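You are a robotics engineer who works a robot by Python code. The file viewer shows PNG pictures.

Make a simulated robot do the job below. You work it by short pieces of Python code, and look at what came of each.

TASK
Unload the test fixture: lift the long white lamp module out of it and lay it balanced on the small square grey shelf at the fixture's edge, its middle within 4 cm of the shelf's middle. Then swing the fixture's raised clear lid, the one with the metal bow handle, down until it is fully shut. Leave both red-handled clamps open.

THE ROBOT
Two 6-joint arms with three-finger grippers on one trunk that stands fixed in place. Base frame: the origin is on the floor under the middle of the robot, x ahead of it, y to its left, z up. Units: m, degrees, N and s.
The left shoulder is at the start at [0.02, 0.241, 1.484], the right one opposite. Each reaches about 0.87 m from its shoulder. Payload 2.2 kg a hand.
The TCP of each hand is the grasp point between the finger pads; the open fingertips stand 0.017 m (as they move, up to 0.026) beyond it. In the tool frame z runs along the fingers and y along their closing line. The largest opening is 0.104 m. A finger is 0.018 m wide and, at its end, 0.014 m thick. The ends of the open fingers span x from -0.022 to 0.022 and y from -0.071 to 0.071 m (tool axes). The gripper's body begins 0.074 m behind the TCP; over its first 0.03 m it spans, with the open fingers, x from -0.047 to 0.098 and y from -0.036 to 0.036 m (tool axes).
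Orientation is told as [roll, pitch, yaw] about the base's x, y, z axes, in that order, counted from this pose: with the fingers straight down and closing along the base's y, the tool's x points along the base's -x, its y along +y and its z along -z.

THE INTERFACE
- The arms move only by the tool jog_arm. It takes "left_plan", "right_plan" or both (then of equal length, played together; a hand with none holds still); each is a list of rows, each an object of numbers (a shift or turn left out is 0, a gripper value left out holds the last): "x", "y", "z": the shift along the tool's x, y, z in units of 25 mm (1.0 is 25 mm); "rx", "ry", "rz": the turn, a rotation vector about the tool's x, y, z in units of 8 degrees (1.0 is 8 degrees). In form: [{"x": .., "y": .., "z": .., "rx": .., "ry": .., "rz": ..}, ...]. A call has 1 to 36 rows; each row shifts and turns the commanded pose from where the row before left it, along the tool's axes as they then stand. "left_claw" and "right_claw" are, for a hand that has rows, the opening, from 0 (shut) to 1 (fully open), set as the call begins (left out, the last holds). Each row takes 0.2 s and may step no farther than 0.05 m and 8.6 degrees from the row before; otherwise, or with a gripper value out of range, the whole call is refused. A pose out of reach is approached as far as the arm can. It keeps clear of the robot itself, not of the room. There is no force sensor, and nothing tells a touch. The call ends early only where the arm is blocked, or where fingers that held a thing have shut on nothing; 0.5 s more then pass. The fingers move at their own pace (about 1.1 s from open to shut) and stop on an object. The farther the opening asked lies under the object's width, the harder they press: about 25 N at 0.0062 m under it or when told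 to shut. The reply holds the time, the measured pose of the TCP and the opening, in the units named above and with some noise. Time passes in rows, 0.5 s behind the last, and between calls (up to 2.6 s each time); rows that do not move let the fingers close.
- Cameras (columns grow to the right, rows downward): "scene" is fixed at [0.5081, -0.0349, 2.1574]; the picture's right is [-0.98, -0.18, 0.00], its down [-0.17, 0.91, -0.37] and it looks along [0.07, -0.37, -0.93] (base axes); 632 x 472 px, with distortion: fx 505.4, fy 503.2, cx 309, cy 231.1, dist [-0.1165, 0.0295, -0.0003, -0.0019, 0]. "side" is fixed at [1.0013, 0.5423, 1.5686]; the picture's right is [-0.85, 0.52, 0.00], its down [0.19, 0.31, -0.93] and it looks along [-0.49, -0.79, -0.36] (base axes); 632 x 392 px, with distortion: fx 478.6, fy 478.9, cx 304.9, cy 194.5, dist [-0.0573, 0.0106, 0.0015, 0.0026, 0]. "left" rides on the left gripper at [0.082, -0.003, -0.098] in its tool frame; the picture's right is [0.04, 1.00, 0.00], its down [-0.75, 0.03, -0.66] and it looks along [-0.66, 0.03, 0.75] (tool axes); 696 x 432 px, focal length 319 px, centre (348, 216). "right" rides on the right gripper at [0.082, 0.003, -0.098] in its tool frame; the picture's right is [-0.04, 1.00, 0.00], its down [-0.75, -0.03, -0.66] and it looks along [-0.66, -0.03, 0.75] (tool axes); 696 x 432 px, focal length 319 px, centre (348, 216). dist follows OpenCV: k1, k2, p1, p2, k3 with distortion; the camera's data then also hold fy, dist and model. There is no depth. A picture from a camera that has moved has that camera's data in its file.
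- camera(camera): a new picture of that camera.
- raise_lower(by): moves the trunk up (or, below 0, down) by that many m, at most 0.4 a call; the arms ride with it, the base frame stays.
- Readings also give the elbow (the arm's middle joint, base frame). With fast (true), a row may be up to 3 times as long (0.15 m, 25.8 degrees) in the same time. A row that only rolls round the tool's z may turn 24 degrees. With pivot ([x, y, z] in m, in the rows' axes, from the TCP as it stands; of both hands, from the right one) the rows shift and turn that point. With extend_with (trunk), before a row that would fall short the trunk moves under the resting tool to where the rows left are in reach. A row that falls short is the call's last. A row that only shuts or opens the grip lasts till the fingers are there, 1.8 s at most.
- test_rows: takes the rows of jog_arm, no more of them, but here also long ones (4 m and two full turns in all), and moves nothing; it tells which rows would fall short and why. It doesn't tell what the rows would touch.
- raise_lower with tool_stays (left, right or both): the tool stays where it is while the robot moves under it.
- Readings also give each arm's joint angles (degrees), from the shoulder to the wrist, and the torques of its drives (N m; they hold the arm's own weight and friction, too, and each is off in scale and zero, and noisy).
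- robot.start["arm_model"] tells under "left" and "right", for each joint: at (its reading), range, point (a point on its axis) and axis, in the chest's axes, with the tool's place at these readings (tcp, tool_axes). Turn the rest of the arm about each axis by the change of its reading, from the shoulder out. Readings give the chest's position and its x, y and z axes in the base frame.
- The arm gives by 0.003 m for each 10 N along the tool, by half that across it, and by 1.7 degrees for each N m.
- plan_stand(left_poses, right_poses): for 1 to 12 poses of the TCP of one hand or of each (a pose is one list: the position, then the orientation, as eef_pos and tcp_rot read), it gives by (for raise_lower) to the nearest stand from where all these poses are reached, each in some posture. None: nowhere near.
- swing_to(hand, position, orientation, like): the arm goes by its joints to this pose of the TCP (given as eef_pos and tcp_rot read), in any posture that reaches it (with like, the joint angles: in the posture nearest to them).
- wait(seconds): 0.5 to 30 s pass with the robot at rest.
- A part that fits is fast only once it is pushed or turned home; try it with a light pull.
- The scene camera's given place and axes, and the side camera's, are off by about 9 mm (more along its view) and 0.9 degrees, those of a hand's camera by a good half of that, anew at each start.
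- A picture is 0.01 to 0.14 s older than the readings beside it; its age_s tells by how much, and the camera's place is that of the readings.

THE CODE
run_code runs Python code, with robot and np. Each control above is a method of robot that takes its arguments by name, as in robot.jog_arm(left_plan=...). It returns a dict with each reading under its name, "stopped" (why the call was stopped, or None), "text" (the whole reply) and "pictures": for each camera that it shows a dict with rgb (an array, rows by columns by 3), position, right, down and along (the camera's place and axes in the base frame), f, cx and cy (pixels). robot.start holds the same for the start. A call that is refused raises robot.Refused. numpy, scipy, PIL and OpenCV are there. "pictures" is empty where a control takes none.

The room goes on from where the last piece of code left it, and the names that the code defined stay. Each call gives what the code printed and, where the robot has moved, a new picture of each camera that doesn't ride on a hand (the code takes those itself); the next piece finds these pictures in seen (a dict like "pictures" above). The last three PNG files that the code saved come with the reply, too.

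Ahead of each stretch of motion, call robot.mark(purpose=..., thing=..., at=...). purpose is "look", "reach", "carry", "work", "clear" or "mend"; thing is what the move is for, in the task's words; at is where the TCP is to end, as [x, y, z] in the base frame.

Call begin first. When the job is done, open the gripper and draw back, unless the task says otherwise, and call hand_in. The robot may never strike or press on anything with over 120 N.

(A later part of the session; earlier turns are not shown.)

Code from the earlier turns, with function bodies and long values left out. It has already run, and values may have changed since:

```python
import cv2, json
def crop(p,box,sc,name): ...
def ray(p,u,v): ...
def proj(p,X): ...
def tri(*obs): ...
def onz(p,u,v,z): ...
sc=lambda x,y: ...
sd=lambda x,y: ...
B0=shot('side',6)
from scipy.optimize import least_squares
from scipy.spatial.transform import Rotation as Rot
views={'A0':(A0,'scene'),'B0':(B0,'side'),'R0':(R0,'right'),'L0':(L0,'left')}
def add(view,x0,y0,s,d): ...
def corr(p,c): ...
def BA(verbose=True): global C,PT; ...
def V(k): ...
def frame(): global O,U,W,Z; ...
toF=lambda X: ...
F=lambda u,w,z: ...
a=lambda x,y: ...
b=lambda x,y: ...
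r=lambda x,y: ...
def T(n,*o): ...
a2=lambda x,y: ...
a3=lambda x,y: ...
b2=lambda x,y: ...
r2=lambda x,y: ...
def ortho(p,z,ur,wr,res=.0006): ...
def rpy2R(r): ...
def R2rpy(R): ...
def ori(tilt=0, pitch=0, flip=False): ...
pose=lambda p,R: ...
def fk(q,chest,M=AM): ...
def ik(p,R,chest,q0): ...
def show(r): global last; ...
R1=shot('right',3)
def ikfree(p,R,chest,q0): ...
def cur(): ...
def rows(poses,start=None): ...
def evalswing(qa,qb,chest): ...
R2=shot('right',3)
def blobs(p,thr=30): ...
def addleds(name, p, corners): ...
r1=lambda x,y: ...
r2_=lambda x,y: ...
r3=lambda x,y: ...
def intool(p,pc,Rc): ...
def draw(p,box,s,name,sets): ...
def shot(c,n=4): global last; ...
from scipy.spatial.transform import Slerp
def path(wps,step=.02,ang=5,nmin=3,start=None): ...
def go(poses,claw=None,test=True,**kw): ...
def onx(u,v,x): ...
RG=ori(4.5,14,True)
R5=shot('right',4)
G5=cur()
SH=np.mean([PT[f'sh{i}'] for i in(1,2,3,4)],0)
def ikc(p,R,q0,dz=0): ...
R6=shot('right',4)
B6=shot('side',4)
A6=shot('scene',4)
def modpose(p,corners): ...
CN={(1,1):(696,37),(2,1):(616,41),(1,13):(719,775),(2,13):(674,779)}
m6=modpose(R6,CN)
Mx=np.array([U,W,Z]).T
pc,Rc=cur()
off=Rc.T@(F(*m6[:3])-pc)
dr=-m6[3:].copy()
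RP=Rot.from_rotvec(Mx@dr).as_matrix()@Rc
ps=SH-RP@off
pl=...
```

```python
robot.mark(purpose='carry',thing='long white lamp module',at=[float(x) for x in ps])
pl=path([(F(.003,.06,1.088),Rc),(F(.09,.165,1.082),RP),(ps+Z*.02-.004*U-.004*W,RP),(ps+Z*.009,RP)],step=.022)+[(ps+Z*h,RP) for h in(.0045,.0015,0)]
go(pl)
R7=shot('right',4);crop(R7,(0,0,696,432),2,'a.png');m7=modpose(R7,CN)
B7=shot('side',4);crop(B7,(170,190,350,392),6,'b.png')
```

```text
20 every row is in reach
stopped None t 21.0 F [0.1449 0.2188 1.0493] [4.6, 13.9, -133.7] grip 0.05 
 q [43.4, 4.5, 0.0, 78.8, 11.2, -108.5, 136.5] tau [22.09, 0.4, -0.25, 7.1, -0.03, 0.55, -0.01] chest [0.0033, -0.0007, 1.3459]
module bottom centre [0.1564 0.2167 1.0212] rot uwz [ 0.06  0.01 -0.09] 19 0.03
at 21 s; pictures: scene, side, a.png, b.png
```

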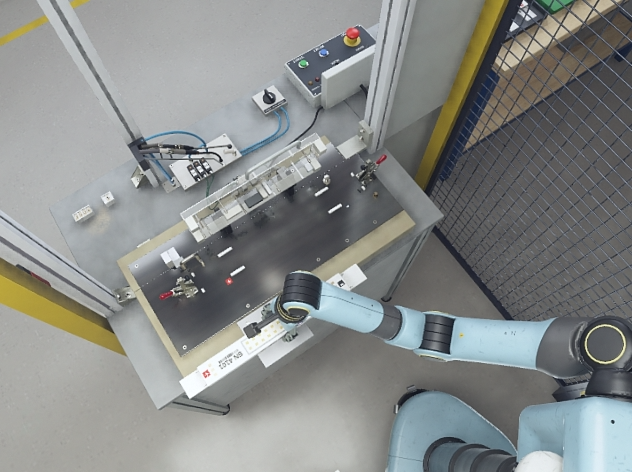

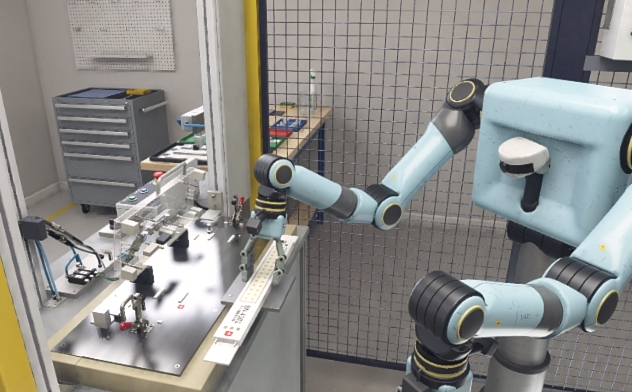

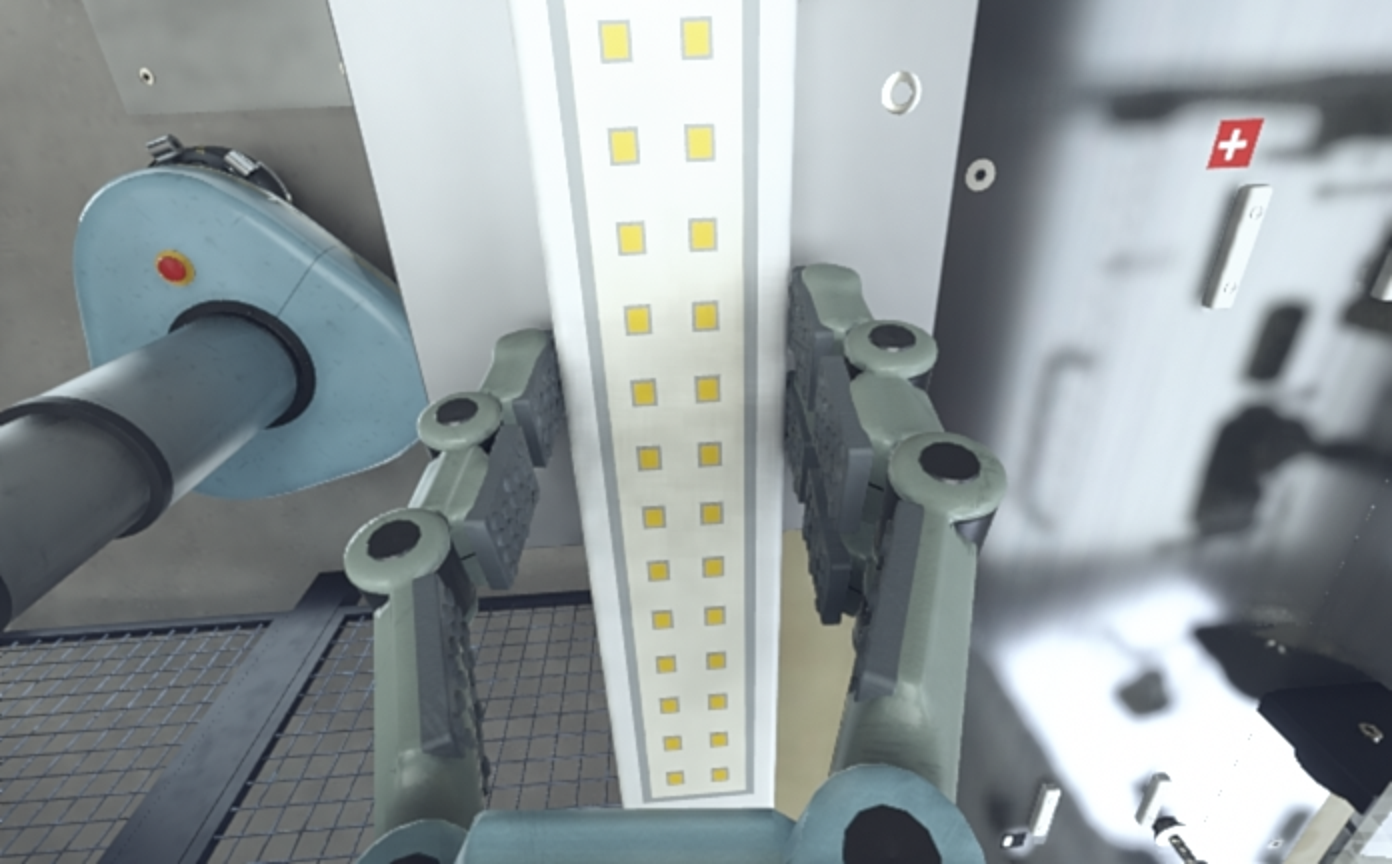

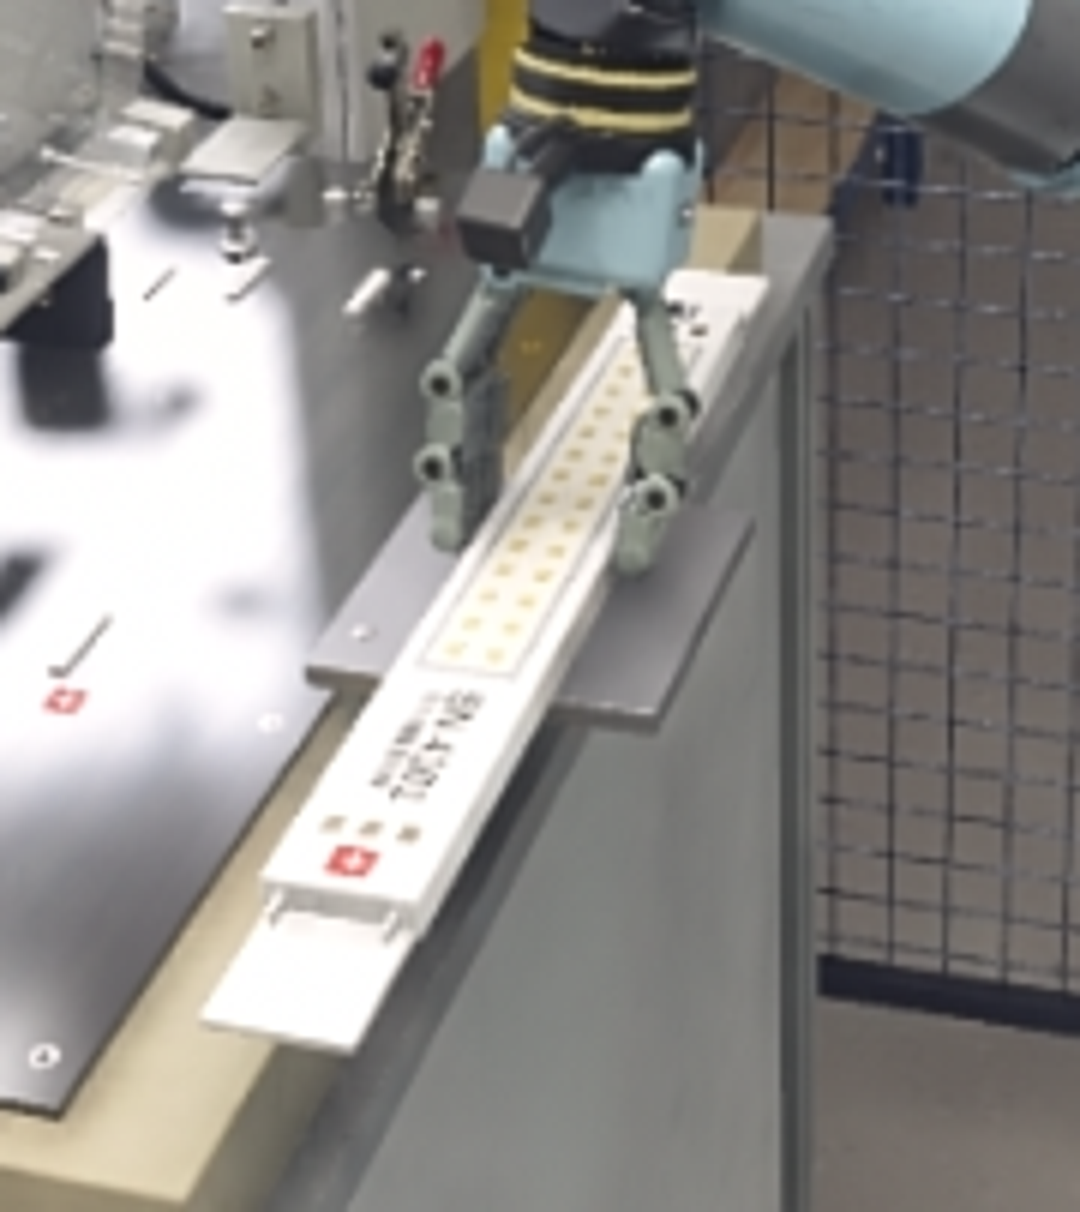

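```python
views['R6']=(R6,'right');views['R5']=(R5,'right')
def wz(*obs):
    A=[];bb=[]
    for p,x,y in obs:
        o,d=ray(p,x,y);o=toF(o)[1:];n=np.array([d[2],-d@W]);n/=np.linalg.norm(n);A.append(n);bb.append(n@o)
    s=np.linalg.lstsq(np.array(A),np.array(bb),rcond=None)[0];return s.round(4),(np.array(A)@s-bb).round(4)
rc=lambda x,y:(V('R2'),340+x/4,y/4);r0=lambda x,y:(V('R0'),185+x/8,145+y/8)
print('bar',wz(rc(533,550),rc(507,800),r1(866,200),r1(857,320),a(820,302),b(570,183),r0(420,858)))
print('top front edge',wz(rc(440,200),r1(822,200),a(400,628),b(380,425),r0(850,955)))
print('top back edge',wz(rc(520,200),a(300,618),b(330,410),r0(850,1000)))
T('foot+u',rc(455,410),a(620,468),b(478,345),r0(690,885))
T('foot-u',rc(402,1000),a(1030,222),b(660,205))
T('blk top',rc(255,1197),r1(768,466),a(1252,228),b(808,188))
T('blk low',rc(145,988),r1(731,404),a(1208,372),b(787,447))
crop(R2,(365,225,465,310),12,'a.png');crop(R1,(350,175,440,245),14,'b.png');crop(B0,(110,215,200,295),14,'c.png')
```

```text
bar (array([-0.071 ,  1.1939]), array([ 0.0003, -0.0005, -0.0008, -0.0004,  0.0015,  0.0011, -0.001 ]))
top front edge (array([-0.0668,  1.1604]), array([-0.    ,  0.0007,  0.0001,  0.0016, -0.0023]))
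top back edge (array([-0.0847,  1.1612]), array([ 0.    , -0.0002, -0.0005,  0.0007]))
foot+u [ 0.0276 -0.0763  1.1572] [0.0007, 0.0006, 0.0019, 0.0016]
foot-u [-0.1114 -0.0751  1.16  ] [0.0005, 0.0003, 0.0003]
blk top [-0.1676 -0.0406  1.1512] [0.0011, 0.0013, 0.0018, 0.0009]
blk low [-0.1671 -0.0593  1.0389] [0.0002, 0.0011, 0.001, 0.0007]
at 21 s; pictures: a.png, b.png, c.png
```

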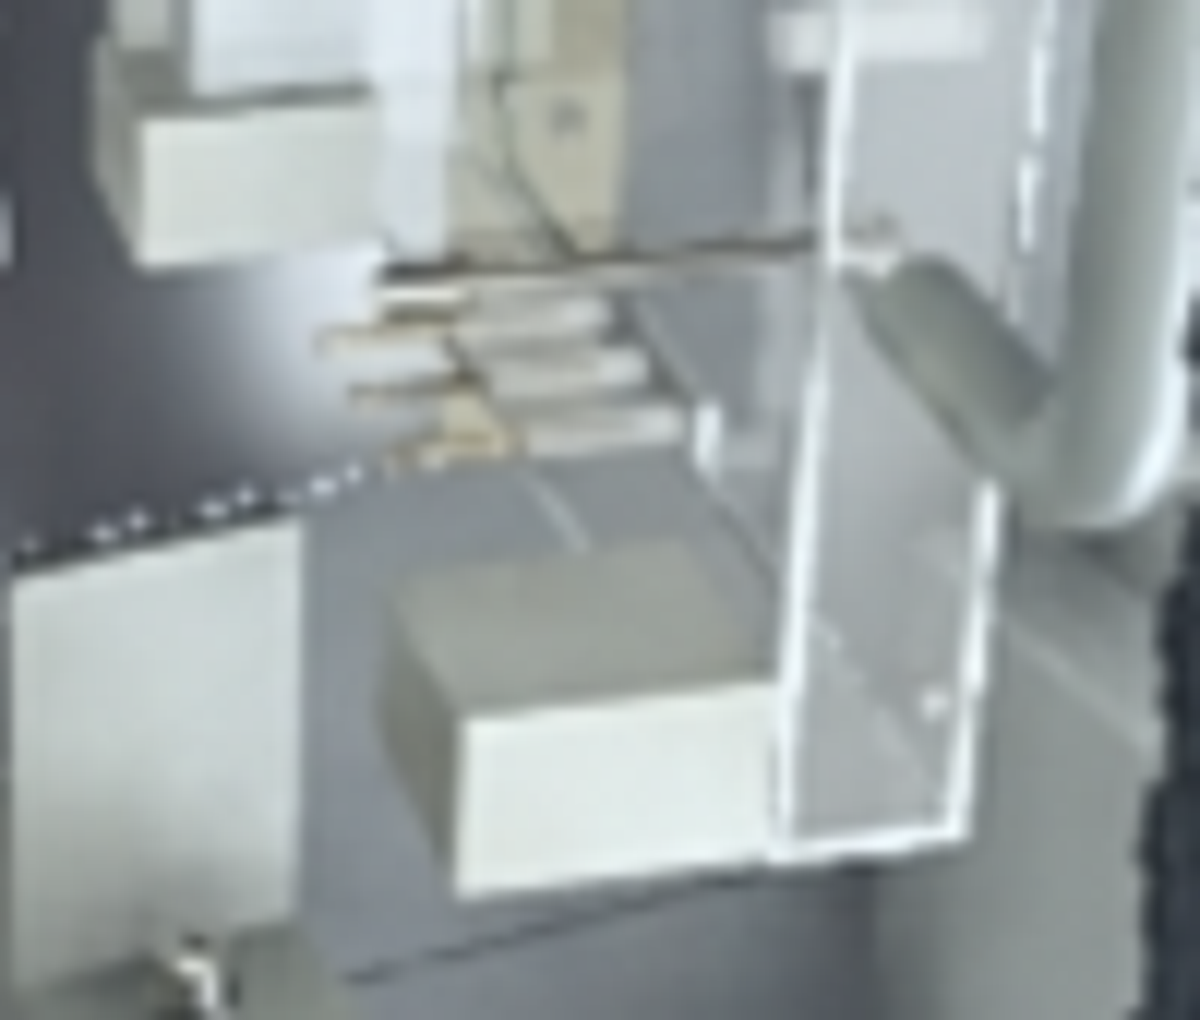

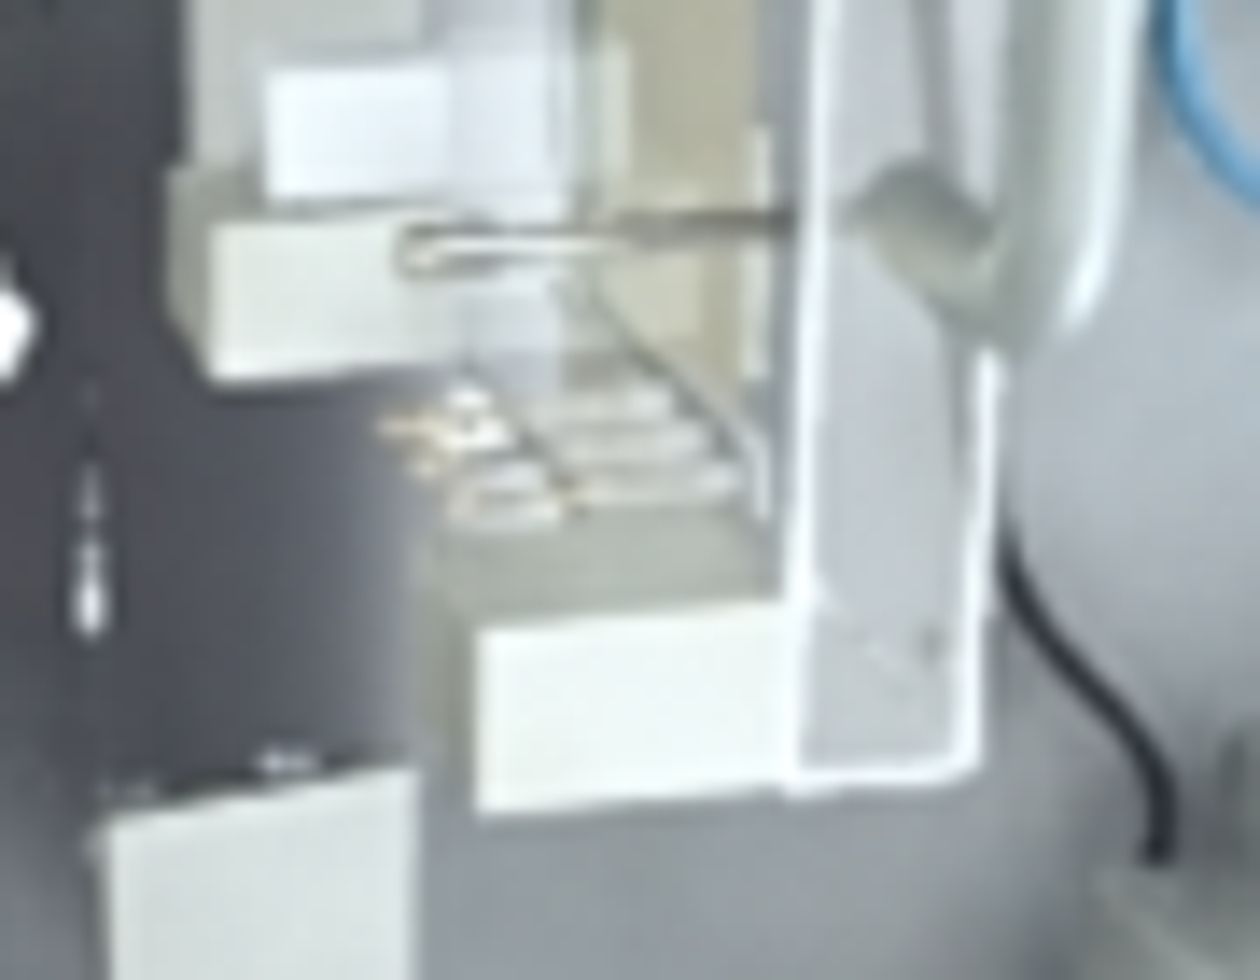

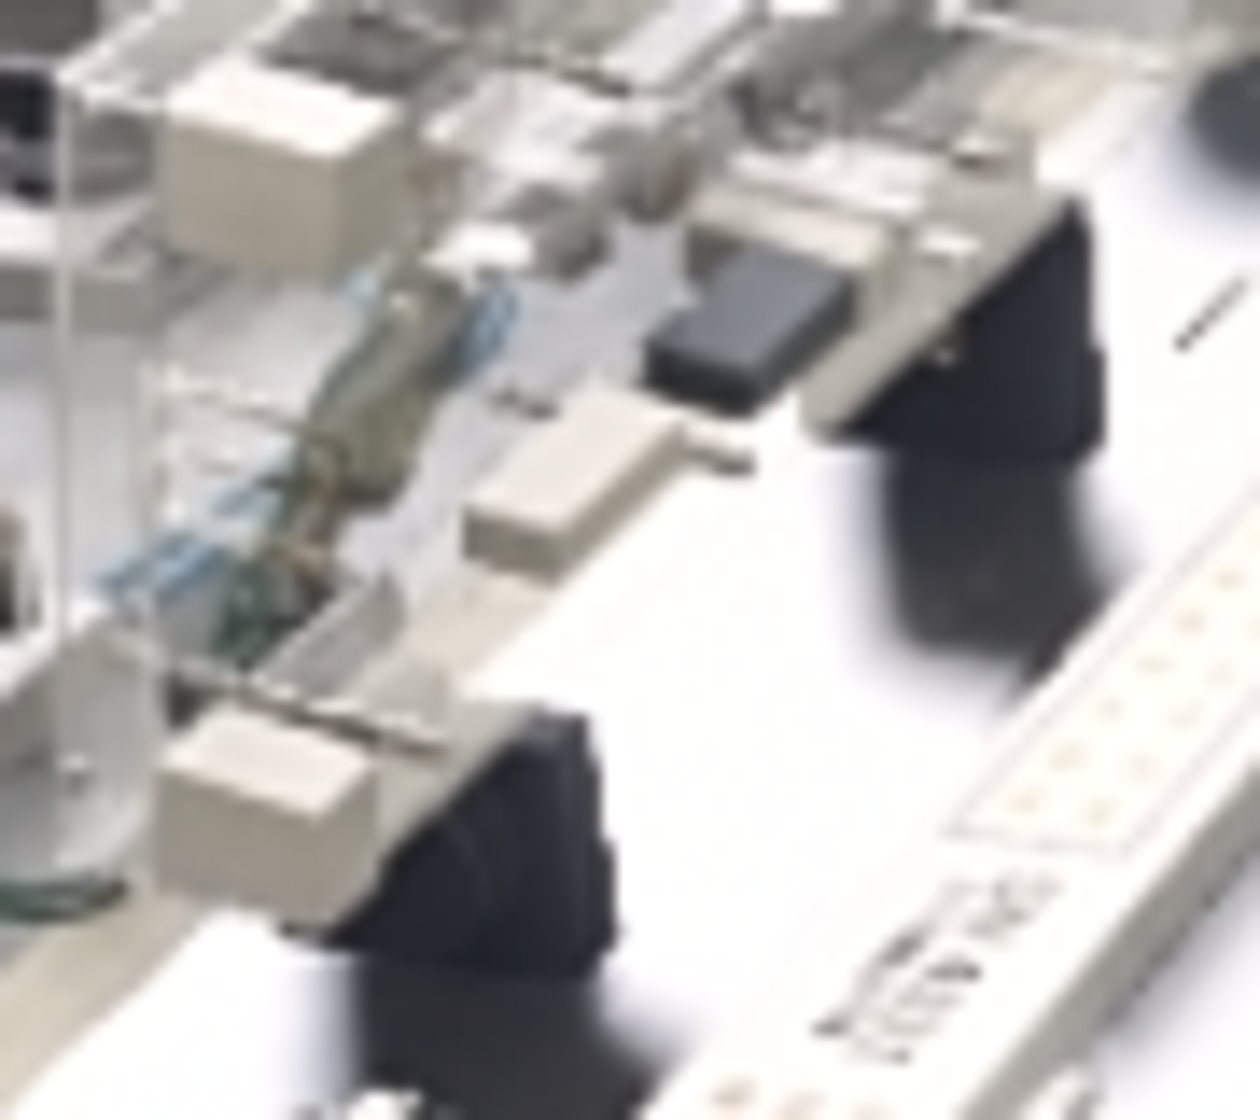

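```python
def onu(p,x,y,u):
    o,d=ray(p,x,y);return toF(o+d*(u-(o-O)@U)/(d@U))
for (x,y),(x1,y1) in zip([(320,342),(352,397),(388,458)],[(380,428),(412,468),(447,512)]):
    T('probe',(V('R2'),365+x/12,225+y/12),(V('R1'),350+x1/14,175+y1/14));print('   ',onu(V('R2'),365+x/12,225+y/12,-.166))
for x,y in[(455,898),(378,745),(143,268),(92,165),(785,860),(965,838)]:print(onu(V('R2'),365+x/12,225+y/12,-.1675))
for x,y in[(330,157),(322,277),(305,815),(300,925),(160,775),(158,880),(168,103),(62,78),(62,865)]:print(onu(V('B0'),110+x/14,215+y/14,.195))
def r2d(a):a=np.radians(a);return np.array([[np.cos(a),-np.sin(a)],[np.sin(a),np.cos(a)]])
Po=onu(V('R2'),365+352/12,225+397/12,-.166)[1:];BAR=np.array([-.071,1.194])
for th in(79,80.5,82):
    H=np.linalg.solve(np.eye(2)-r2d(th),Po-r2d(th)@[0,.9765]);print(th,'hinge',H.round(4),'bar shut',(H+r2d(-th)@(BAR-H)).round(4),'blk',(H+r2d(-th)@(np.array([-.0406,1.1512])-H)).round(4))
RH=ori(30,0,True);ph=F(-.042,*BAR)-.008*RH[:,2];preh=ph-.045*RH[:,2]
pc,Rc=cur()
pl=path([(pc+Z*.03-.003*U,Rc),(F(.09,.16,1.16),ori(20,12,True)),(F(0,.035,1.245),ori(30,4,True)),(preh,RH)],step=.028)
for x in pl:q,e,_=ikc(*x,last['right_joint angles']);print(toF(x[0]).round(3),q.round(),round(e,1))
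print(ikc(ph,RH,last['right_joint angles'])[:2])
```

```text
probe [-0.1676 -0.0708  1.062 ] [0.0005, 0.0005]
    [-0.166  -0.0701  1.0644]
probe [-0.1683 -0.0695  1.0729] [0.0003, 0.0003]
    [-0.166  -0.0681  1.0762]
probe [-0.1688 -0.0681  1.0845] [0.0001, 0.0001]
    [-0.166  -0.066   1.0886]
[-0.1675 -0.0394  1.1534]
[-0.1675 -0.0433  1.1309]
[-0.1675 -0.0599  1.0392]
[-0.1675 -0.0646  1.0134]
[-0.1675 -0.069   1.1593]
[-0.1675 -0.0854  1.1624]
[ 0.195  -0.0392  1.1521]
[ 0.195  -0.0436  1.132 ]
[ 0.195  -0.0611  1.0379]
[ 0.195  -0.0652  1.0176]
[ 0.195  -0.0861  1.0416]
[ 0.195  -0.0897  1.0223]
[ 0.195  -0.0655  1.1581]
[ 0.195  -0.0831  1.1604]
[ 0.195  -0.1069  1.0226]
79 hinge [-0.0945  0.985 ] bar shut [0.1151 1.0018] blk [0.0789 0.9638]
80.5 hinge [-0.0929  0.9861] bar shut [0.1157 0.9988] blk [0.0785 0.9618]
82 hinge [-0.0914  0.9872] bar shut [0.1162 0.9958] blk [0.0781 0.9597]
[0.144 0.219 1.06 ] [  44.    4.    0.   79.   11. -110.  137.] 0.0
[0.142 0.219 1.074] [  45.    5.    0.   80.   11. -112.  137.] 0.0
[0.14  0.217 1.09 ] [  46.    5.    0.   81.   10. -113.  136.] 0.0
[0.134 0.21  1.106] [  47.    5.    0.   83.    8. -114.  135.] 0.0
[0.122 0.197 1.122] [  48.    6.    0.   85.    7. -114.  134.] 0.0
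[0.108 0.181 1.139] [  48.    8.    0.   87.    6. -115.  132.] 0.0
[0.094 0.164 1.156] [  49.   10.    0.   88.    5. -114.  130.] 0.0
[0.08  0.148 1.172] [  51.   12.    0.   88.    5. -114.  128.] 0.0
[0.066 0.13  1.19 ] [  53.   14.    0.   86.    4. -115.  126.] 0.0
[0.052 0.111 1.208] [  55.   16.    0.   84.    4. -114.  124.] 0.0
[0.037 0.091 1.224] [  58.   18.    0.   81.    3. -114.  122.] 0.0
[0.023 0.07  1.236] [  60.   20.    0.   78.    2. -112.  120.] 0.0
[0.01  0.05  1.243] [  62.   21.    0.   75.    1. -110.  118.] 0.0
[-0.002  0.031  1.245] [  63.   23.    0.   72.    1. -107.  117.] 0.0
[-0.014  0.012  1.245] [  65.   24.    0.   67.    0. -105.  115.] 0.0
[-0.023 -0.006  1.244] [  67.   25.    0.   62.   -1. -102.  114.] 0.0
[-0.031 -0.021  1.243] [ 69.  25.   0.  57.  -2. -99. 113.] 0.0
[-0.037 -0.035  1.242] [ 71.  26.   0.  52.  -2. -96. 112.] 0.0
[-0.042 -0.044  1.24 ] [ 73.  26.   0.  48.  -3. -94. 111.] 0.0
(array([ 74.6544553 ,  25.82823212,   0.        ,  37.42728204,
        -3.716139  , -84.82516035, 111.0151775 ]), np.float64(3.158076036534259e-13))
at 21 s; pictures: none, as the robot has not moved
```

```python
pc,Rc=cur()
go([(pc-Z*.0023,Rc)],test=False)
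pc,Rc=cur()
pl=[(pc,Rc)]*2+path([(pc+Z*.032-.003*U,Rc),(F(.095,.15,1.135),ori(22,12,True)),(F(0,.035,1.232),ori(30,4,True)),(preh,RH)],step=.028)
print([int(ikc(*x,last['right_joint angles'])[0][5]) for x in pl])
robot.mark(purpose='clear',thing='long white lamp module',at=[float(x) for x in pc])
show(robot.jog_arm(right_plan=[{}],right_claw=.66))
R8=shot('right',2);m8=modpose(R8,CN);crop(R8,(0,0,696,432),1.5,'a.png')
if abs(m8[4])<.02 and abs(m8[2]-1.019)<.004:
    robot.mark(purpose='reach',thing='metal bow handle of the clear lid',at=[float(x) for x in ph])
    go(pl[2:])
    R9=shot('right',4);crop(R9,(0,0,696,432),2,'b.png')
    B9=shot('side',3);crop(B9,(90,80,310,300),5,'c.png')
```

```text
stopped None t 21.5 F [0.1449 0.2187 1.0493] [4.6, 13.9, -133.7] grip 0.05 
 q [43.5, 4.5, 0.0, 78.7, 11.2, -108.4, 136.4] tau [18.47, 0.44, -0.12, 5.47, 0.1, 0.14, -0.02] chest [0.0032, -0.0005, 1.346]
[-108, -108, -109, -111, -112, -112, -111, -110, -108, -109, -109, -110, -110, -109, -108, -106, -104, -101, -98, -96, -94]
stopped None t 22.3 F [0.1435 0.2188 1.0471] [4.6, 13.9, -133.7] grip 0.0684 
 q [43.2, 4.5, 0.0, 78.7, 11.2, -108.2, 136.4] tau [21.57, 0.07, 0.08, 7.83, 0.11, 0.46, -0.01] chest [0.0033, -0.0006, 1.3459]
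module bottom centre [0.1552 0.2172 1.0207] rot uwz [-1.96  0.76 -0.12] 4 0.0
19 every row is in reach
stopped None t 26.5 F [-0.041  -0.0448  1.2389] [30.0, -0.3, -134.5] grip 0.0684 
 q [72.9, 25.8, 0.0, 48.5, -3.2, -94.4, 110.5] tau [23.88, 2.93, -0.34, 7.85, -0.28, 0.78, 0.1] chest [0.0035, -0.0007, 1.3459]
at 27 s; pictures: scene, side, a.png, b.png, c.png
```

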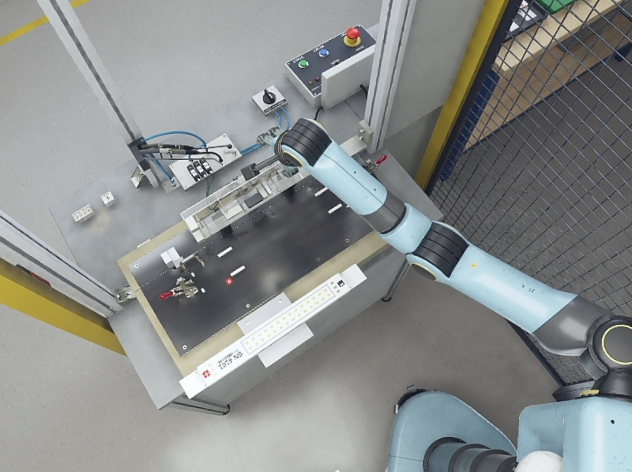

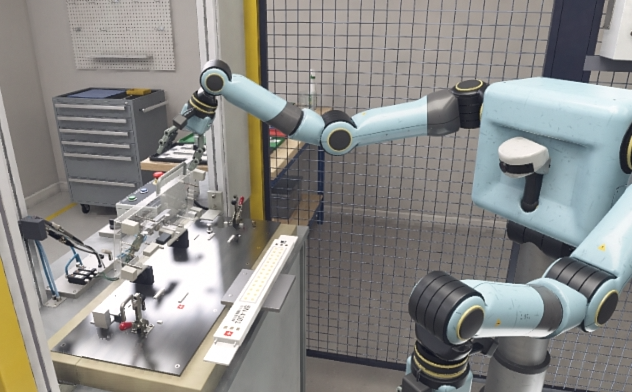

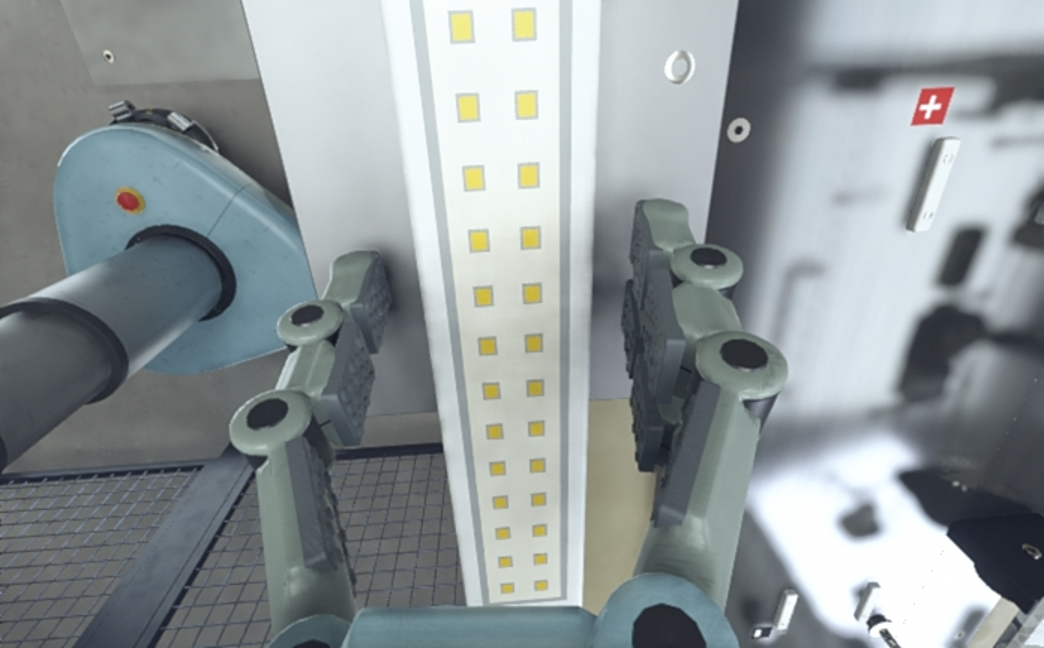

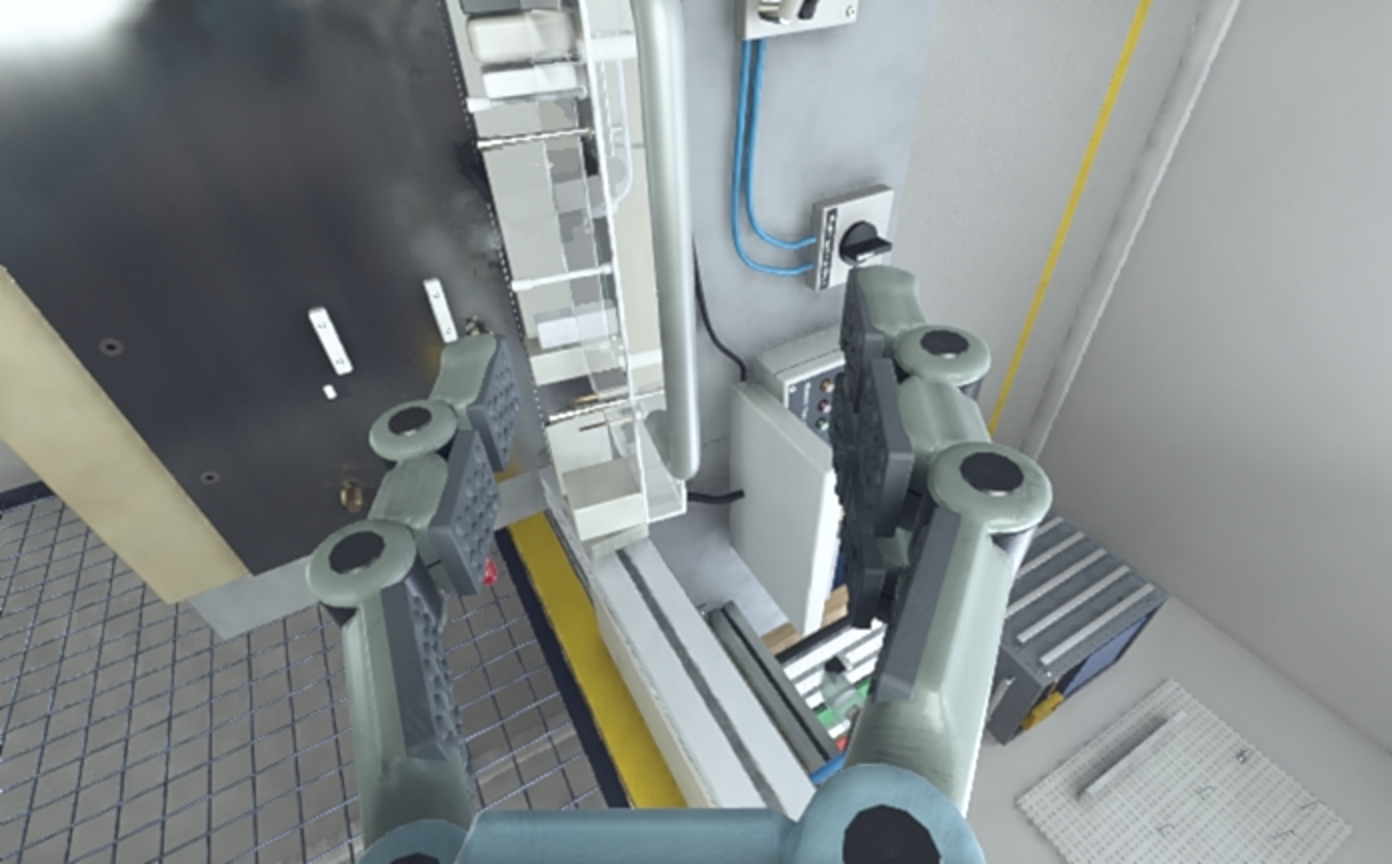

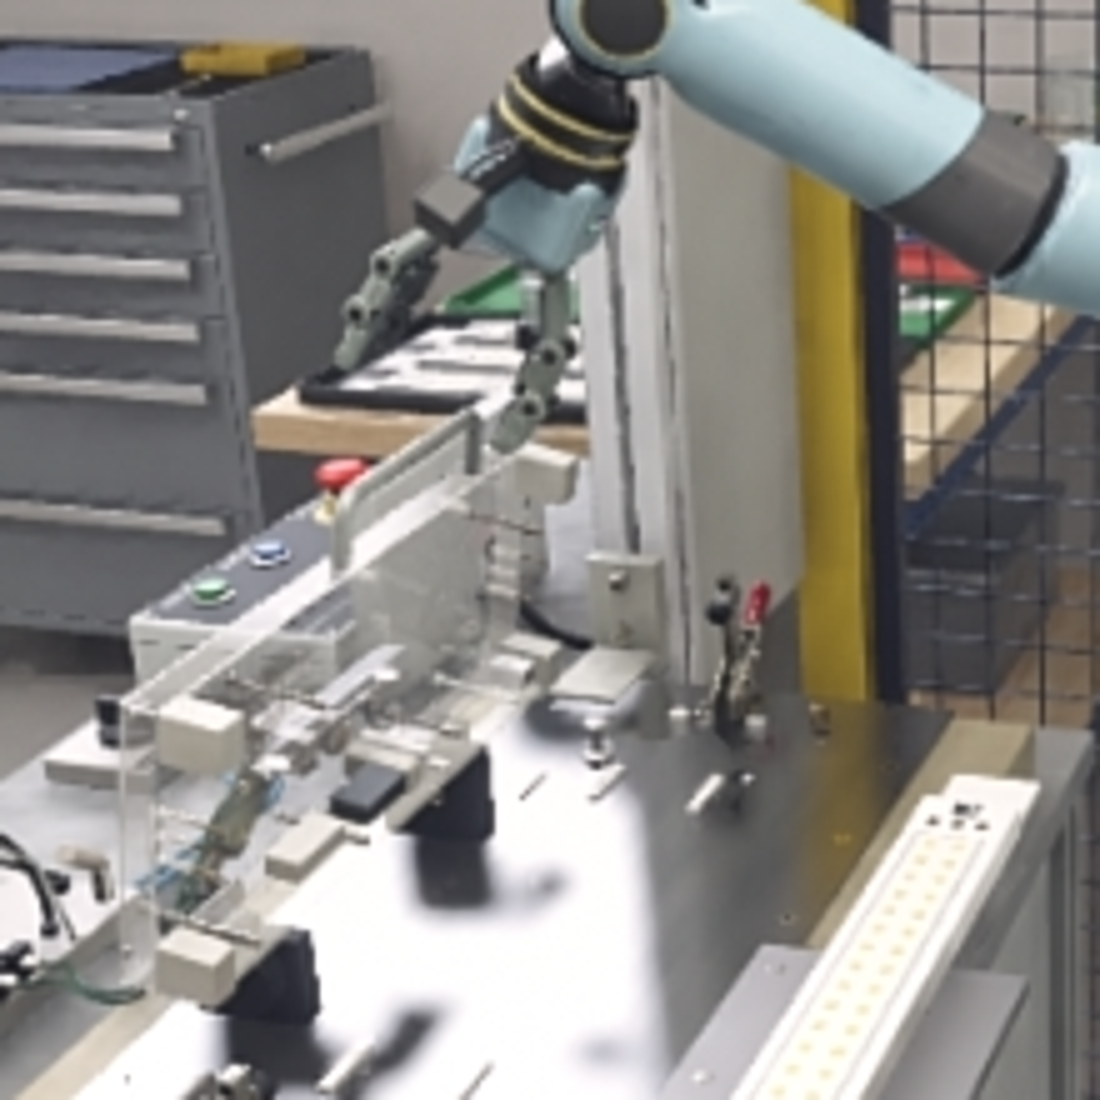

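```python
views['R9']=(R9,'right');r9=lambda x,y:(V('R9'),x/2,y/2)
BAR,e=wz(rc(533,550),rc(507,800),r1(866,200),b(570,183),r0(420,858),r9(663,60),r9(682,400));print(BAR,e)
ph=F(-.042,*BAR)-.007*RH[:,2]
go(path([(ph,RH)],step=.01,nmin=6),claw=.27)
show(robot.jog_arm(right_plan=[{}],right_claw=.118))
R10=shot('right',4);crop(R10,(0,0,696,432),2,'a.png');crop(R10,(270,100,420,290),6,'c.png')
B10=shot('side',3);crop(B10,(100,100,260,290),6,'b.png')
```

```text
[-0.0715  1.1933] [ 0.0004 -0.0005 -0.0006  0.001  -0.0011  0.0002  0.0006]
6 every row is in reach
stopped None t 28.0 F [-0.0428 -0.0675  1.1998] [30.2, 0.2, -134.9] grip 0.0286 
 q [74.2, 26.0, 0.0, 38.2, -3.5, -85.1, 111.1] tau [24.54, 2.35, -0.33, 8.3, -0.29, 0.76, 0.07] chest [0.0035, -0.0008, 1.3459]
stopped None t 28.6 F [-0.0431 -0.0675  1.1993] [30.2, 0.2, -134.9] grip 0.0124 
 q [74.1, 26.1, 0.0, 38.4, -3.4, -85.1, 111.1] tau [24.53, 2.89, -0.32, 8.17, -0.34, 0.79, 0.03] chest [0.0035, -0.0008, 1.3459]
at 29 s; pictures: scene, side, a.png, c.png, b.png
```

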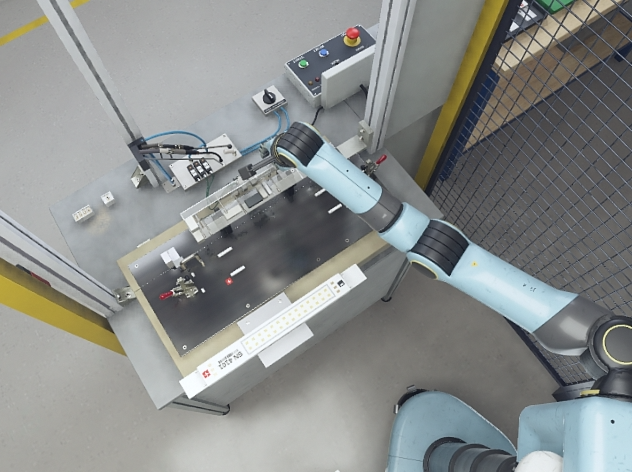

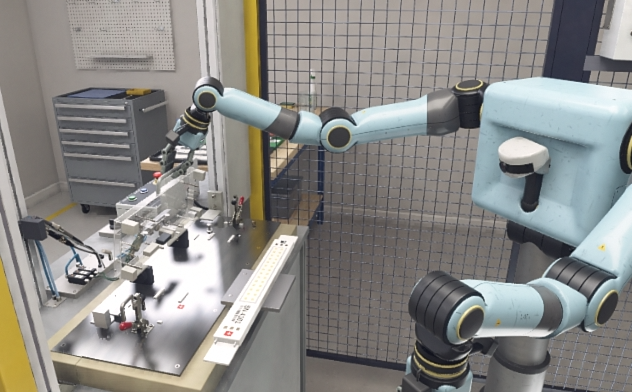

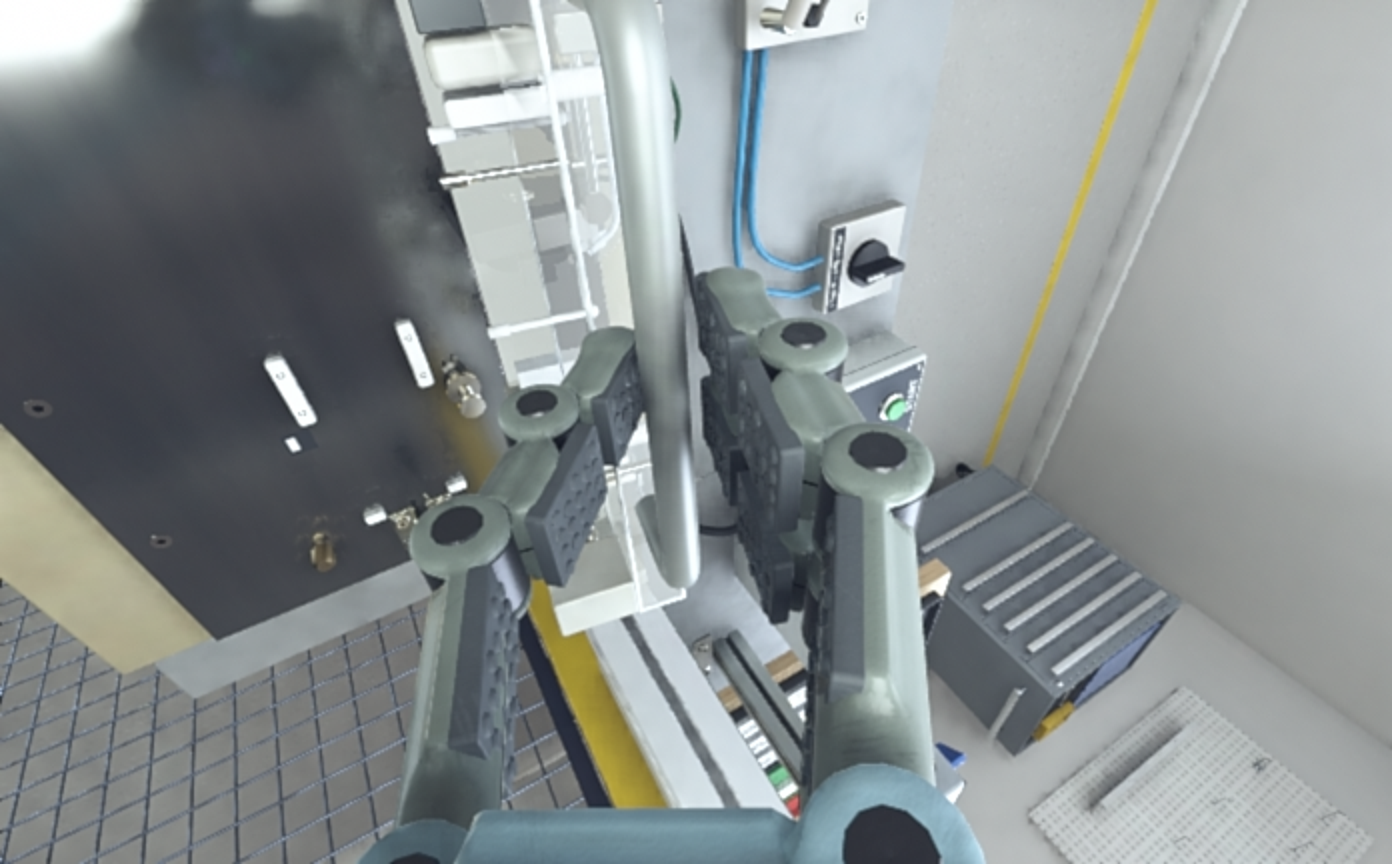

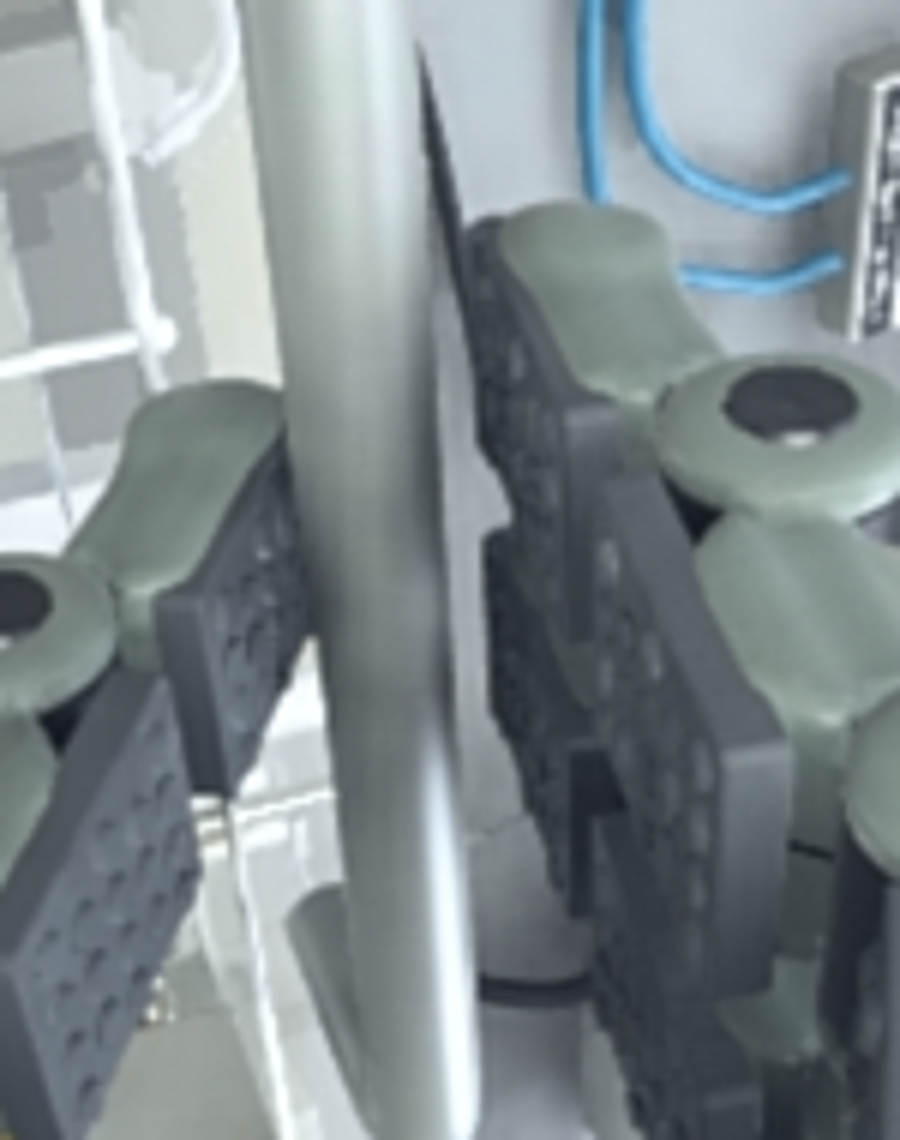

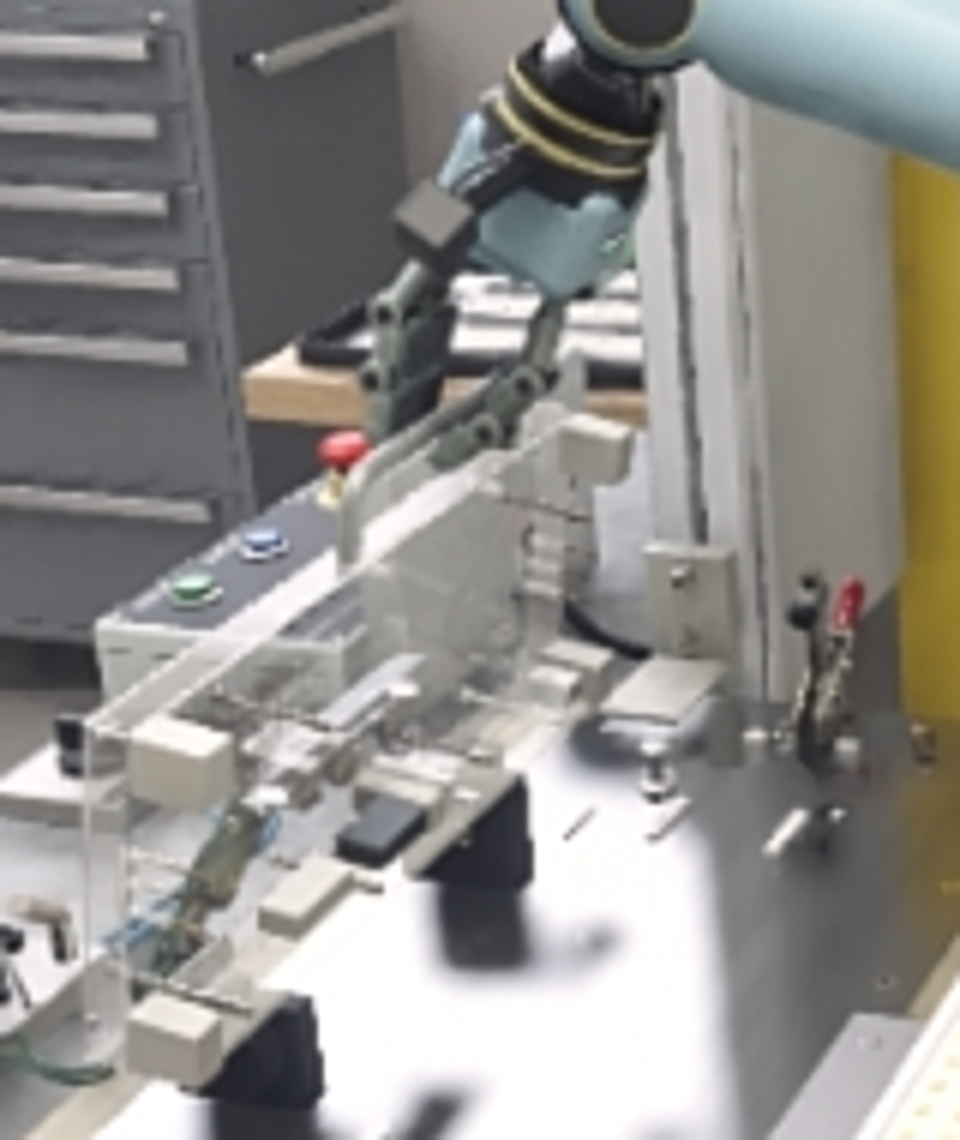

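```python
show(robot.jog_arm(right_plan=[{}],right_claw=0.0))
R11=shot('right',2);crop(R11,(0,0,696,432),1.5,'c.png');G11=cur()
HG=np.array([-.0932,.9860]);uh=toF(G11[0])[0]
def lidpose(al,t,d=.007):
    R=ori(t,0,True);return F(uh,*(HG+r2d(-al)@(BAR-HG)))-d*R[:,2],R
print(toF(lidpose(0,30)[0]),toF(lidpose(80,22)[0]))
full=[lidpose(x,30-8*x/80) for x in np.linspace(4,80,20)]
print(robot.test_rows(right_plan=rows(full))['text']);q,e,pts=ikc(*full[-1],last['right_joint angles']);print(q.round(),toF(pts[3]),toF(pts[5]))
robot.mark(purpose='work',thing='clear lid with the metal bow handle',at=[float(x) for x in full[-1][0]])
go([lidpose(x,30-8*x/80) for x in(1,3,6,10,14,18,22,26,30,34,38,42,46,49,51)],test=False)
R12=shot('right',3);crop(R12,(0,0,696,432),2,'a.png')
B12=shot('side',3);crop(B12,(100,120,280,320),6,'b.png');A12=shot('scene',3)
```

```text
stopped None t 29.4 F [-0.0436 -0.0653  1.2003] [29.8, 0.0, -134.9] grip 0.007 
 q [74.0, 26.1, 0.0, 38.5, -3.3, -85.5, 111.1] tau [26.09, 3.69, 0.01, 9.04, -0.65, 1.65, 0.0] chest [0.0031, -0.0004, 1.3459]
[-0.0436 -0.068   1.1994] [-0.0436  0.1173  1.0071]
every row is in reach
[  29.   24.    0.   88.    8. -100.  129.] [-0.2396  0.4183  1.0861] [-0.0437  0.1969  1.2038]
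stopped None t 32.8 F [-0.0425  0.082   1.104 ] [25.2, 0.4, -135.2] grip 0.0047 
 q [40.4, 26.4, 0.0, 86.6, 7.7, -106.8, 125.3] tau [20.97, 6.71, -0.15, 7.75, -0.29, 1.35, -0.26] chest [0.0031, -0.001, 1.3459]
at 33 s; pictures: scene, side, c.png, a.png, b.png
```

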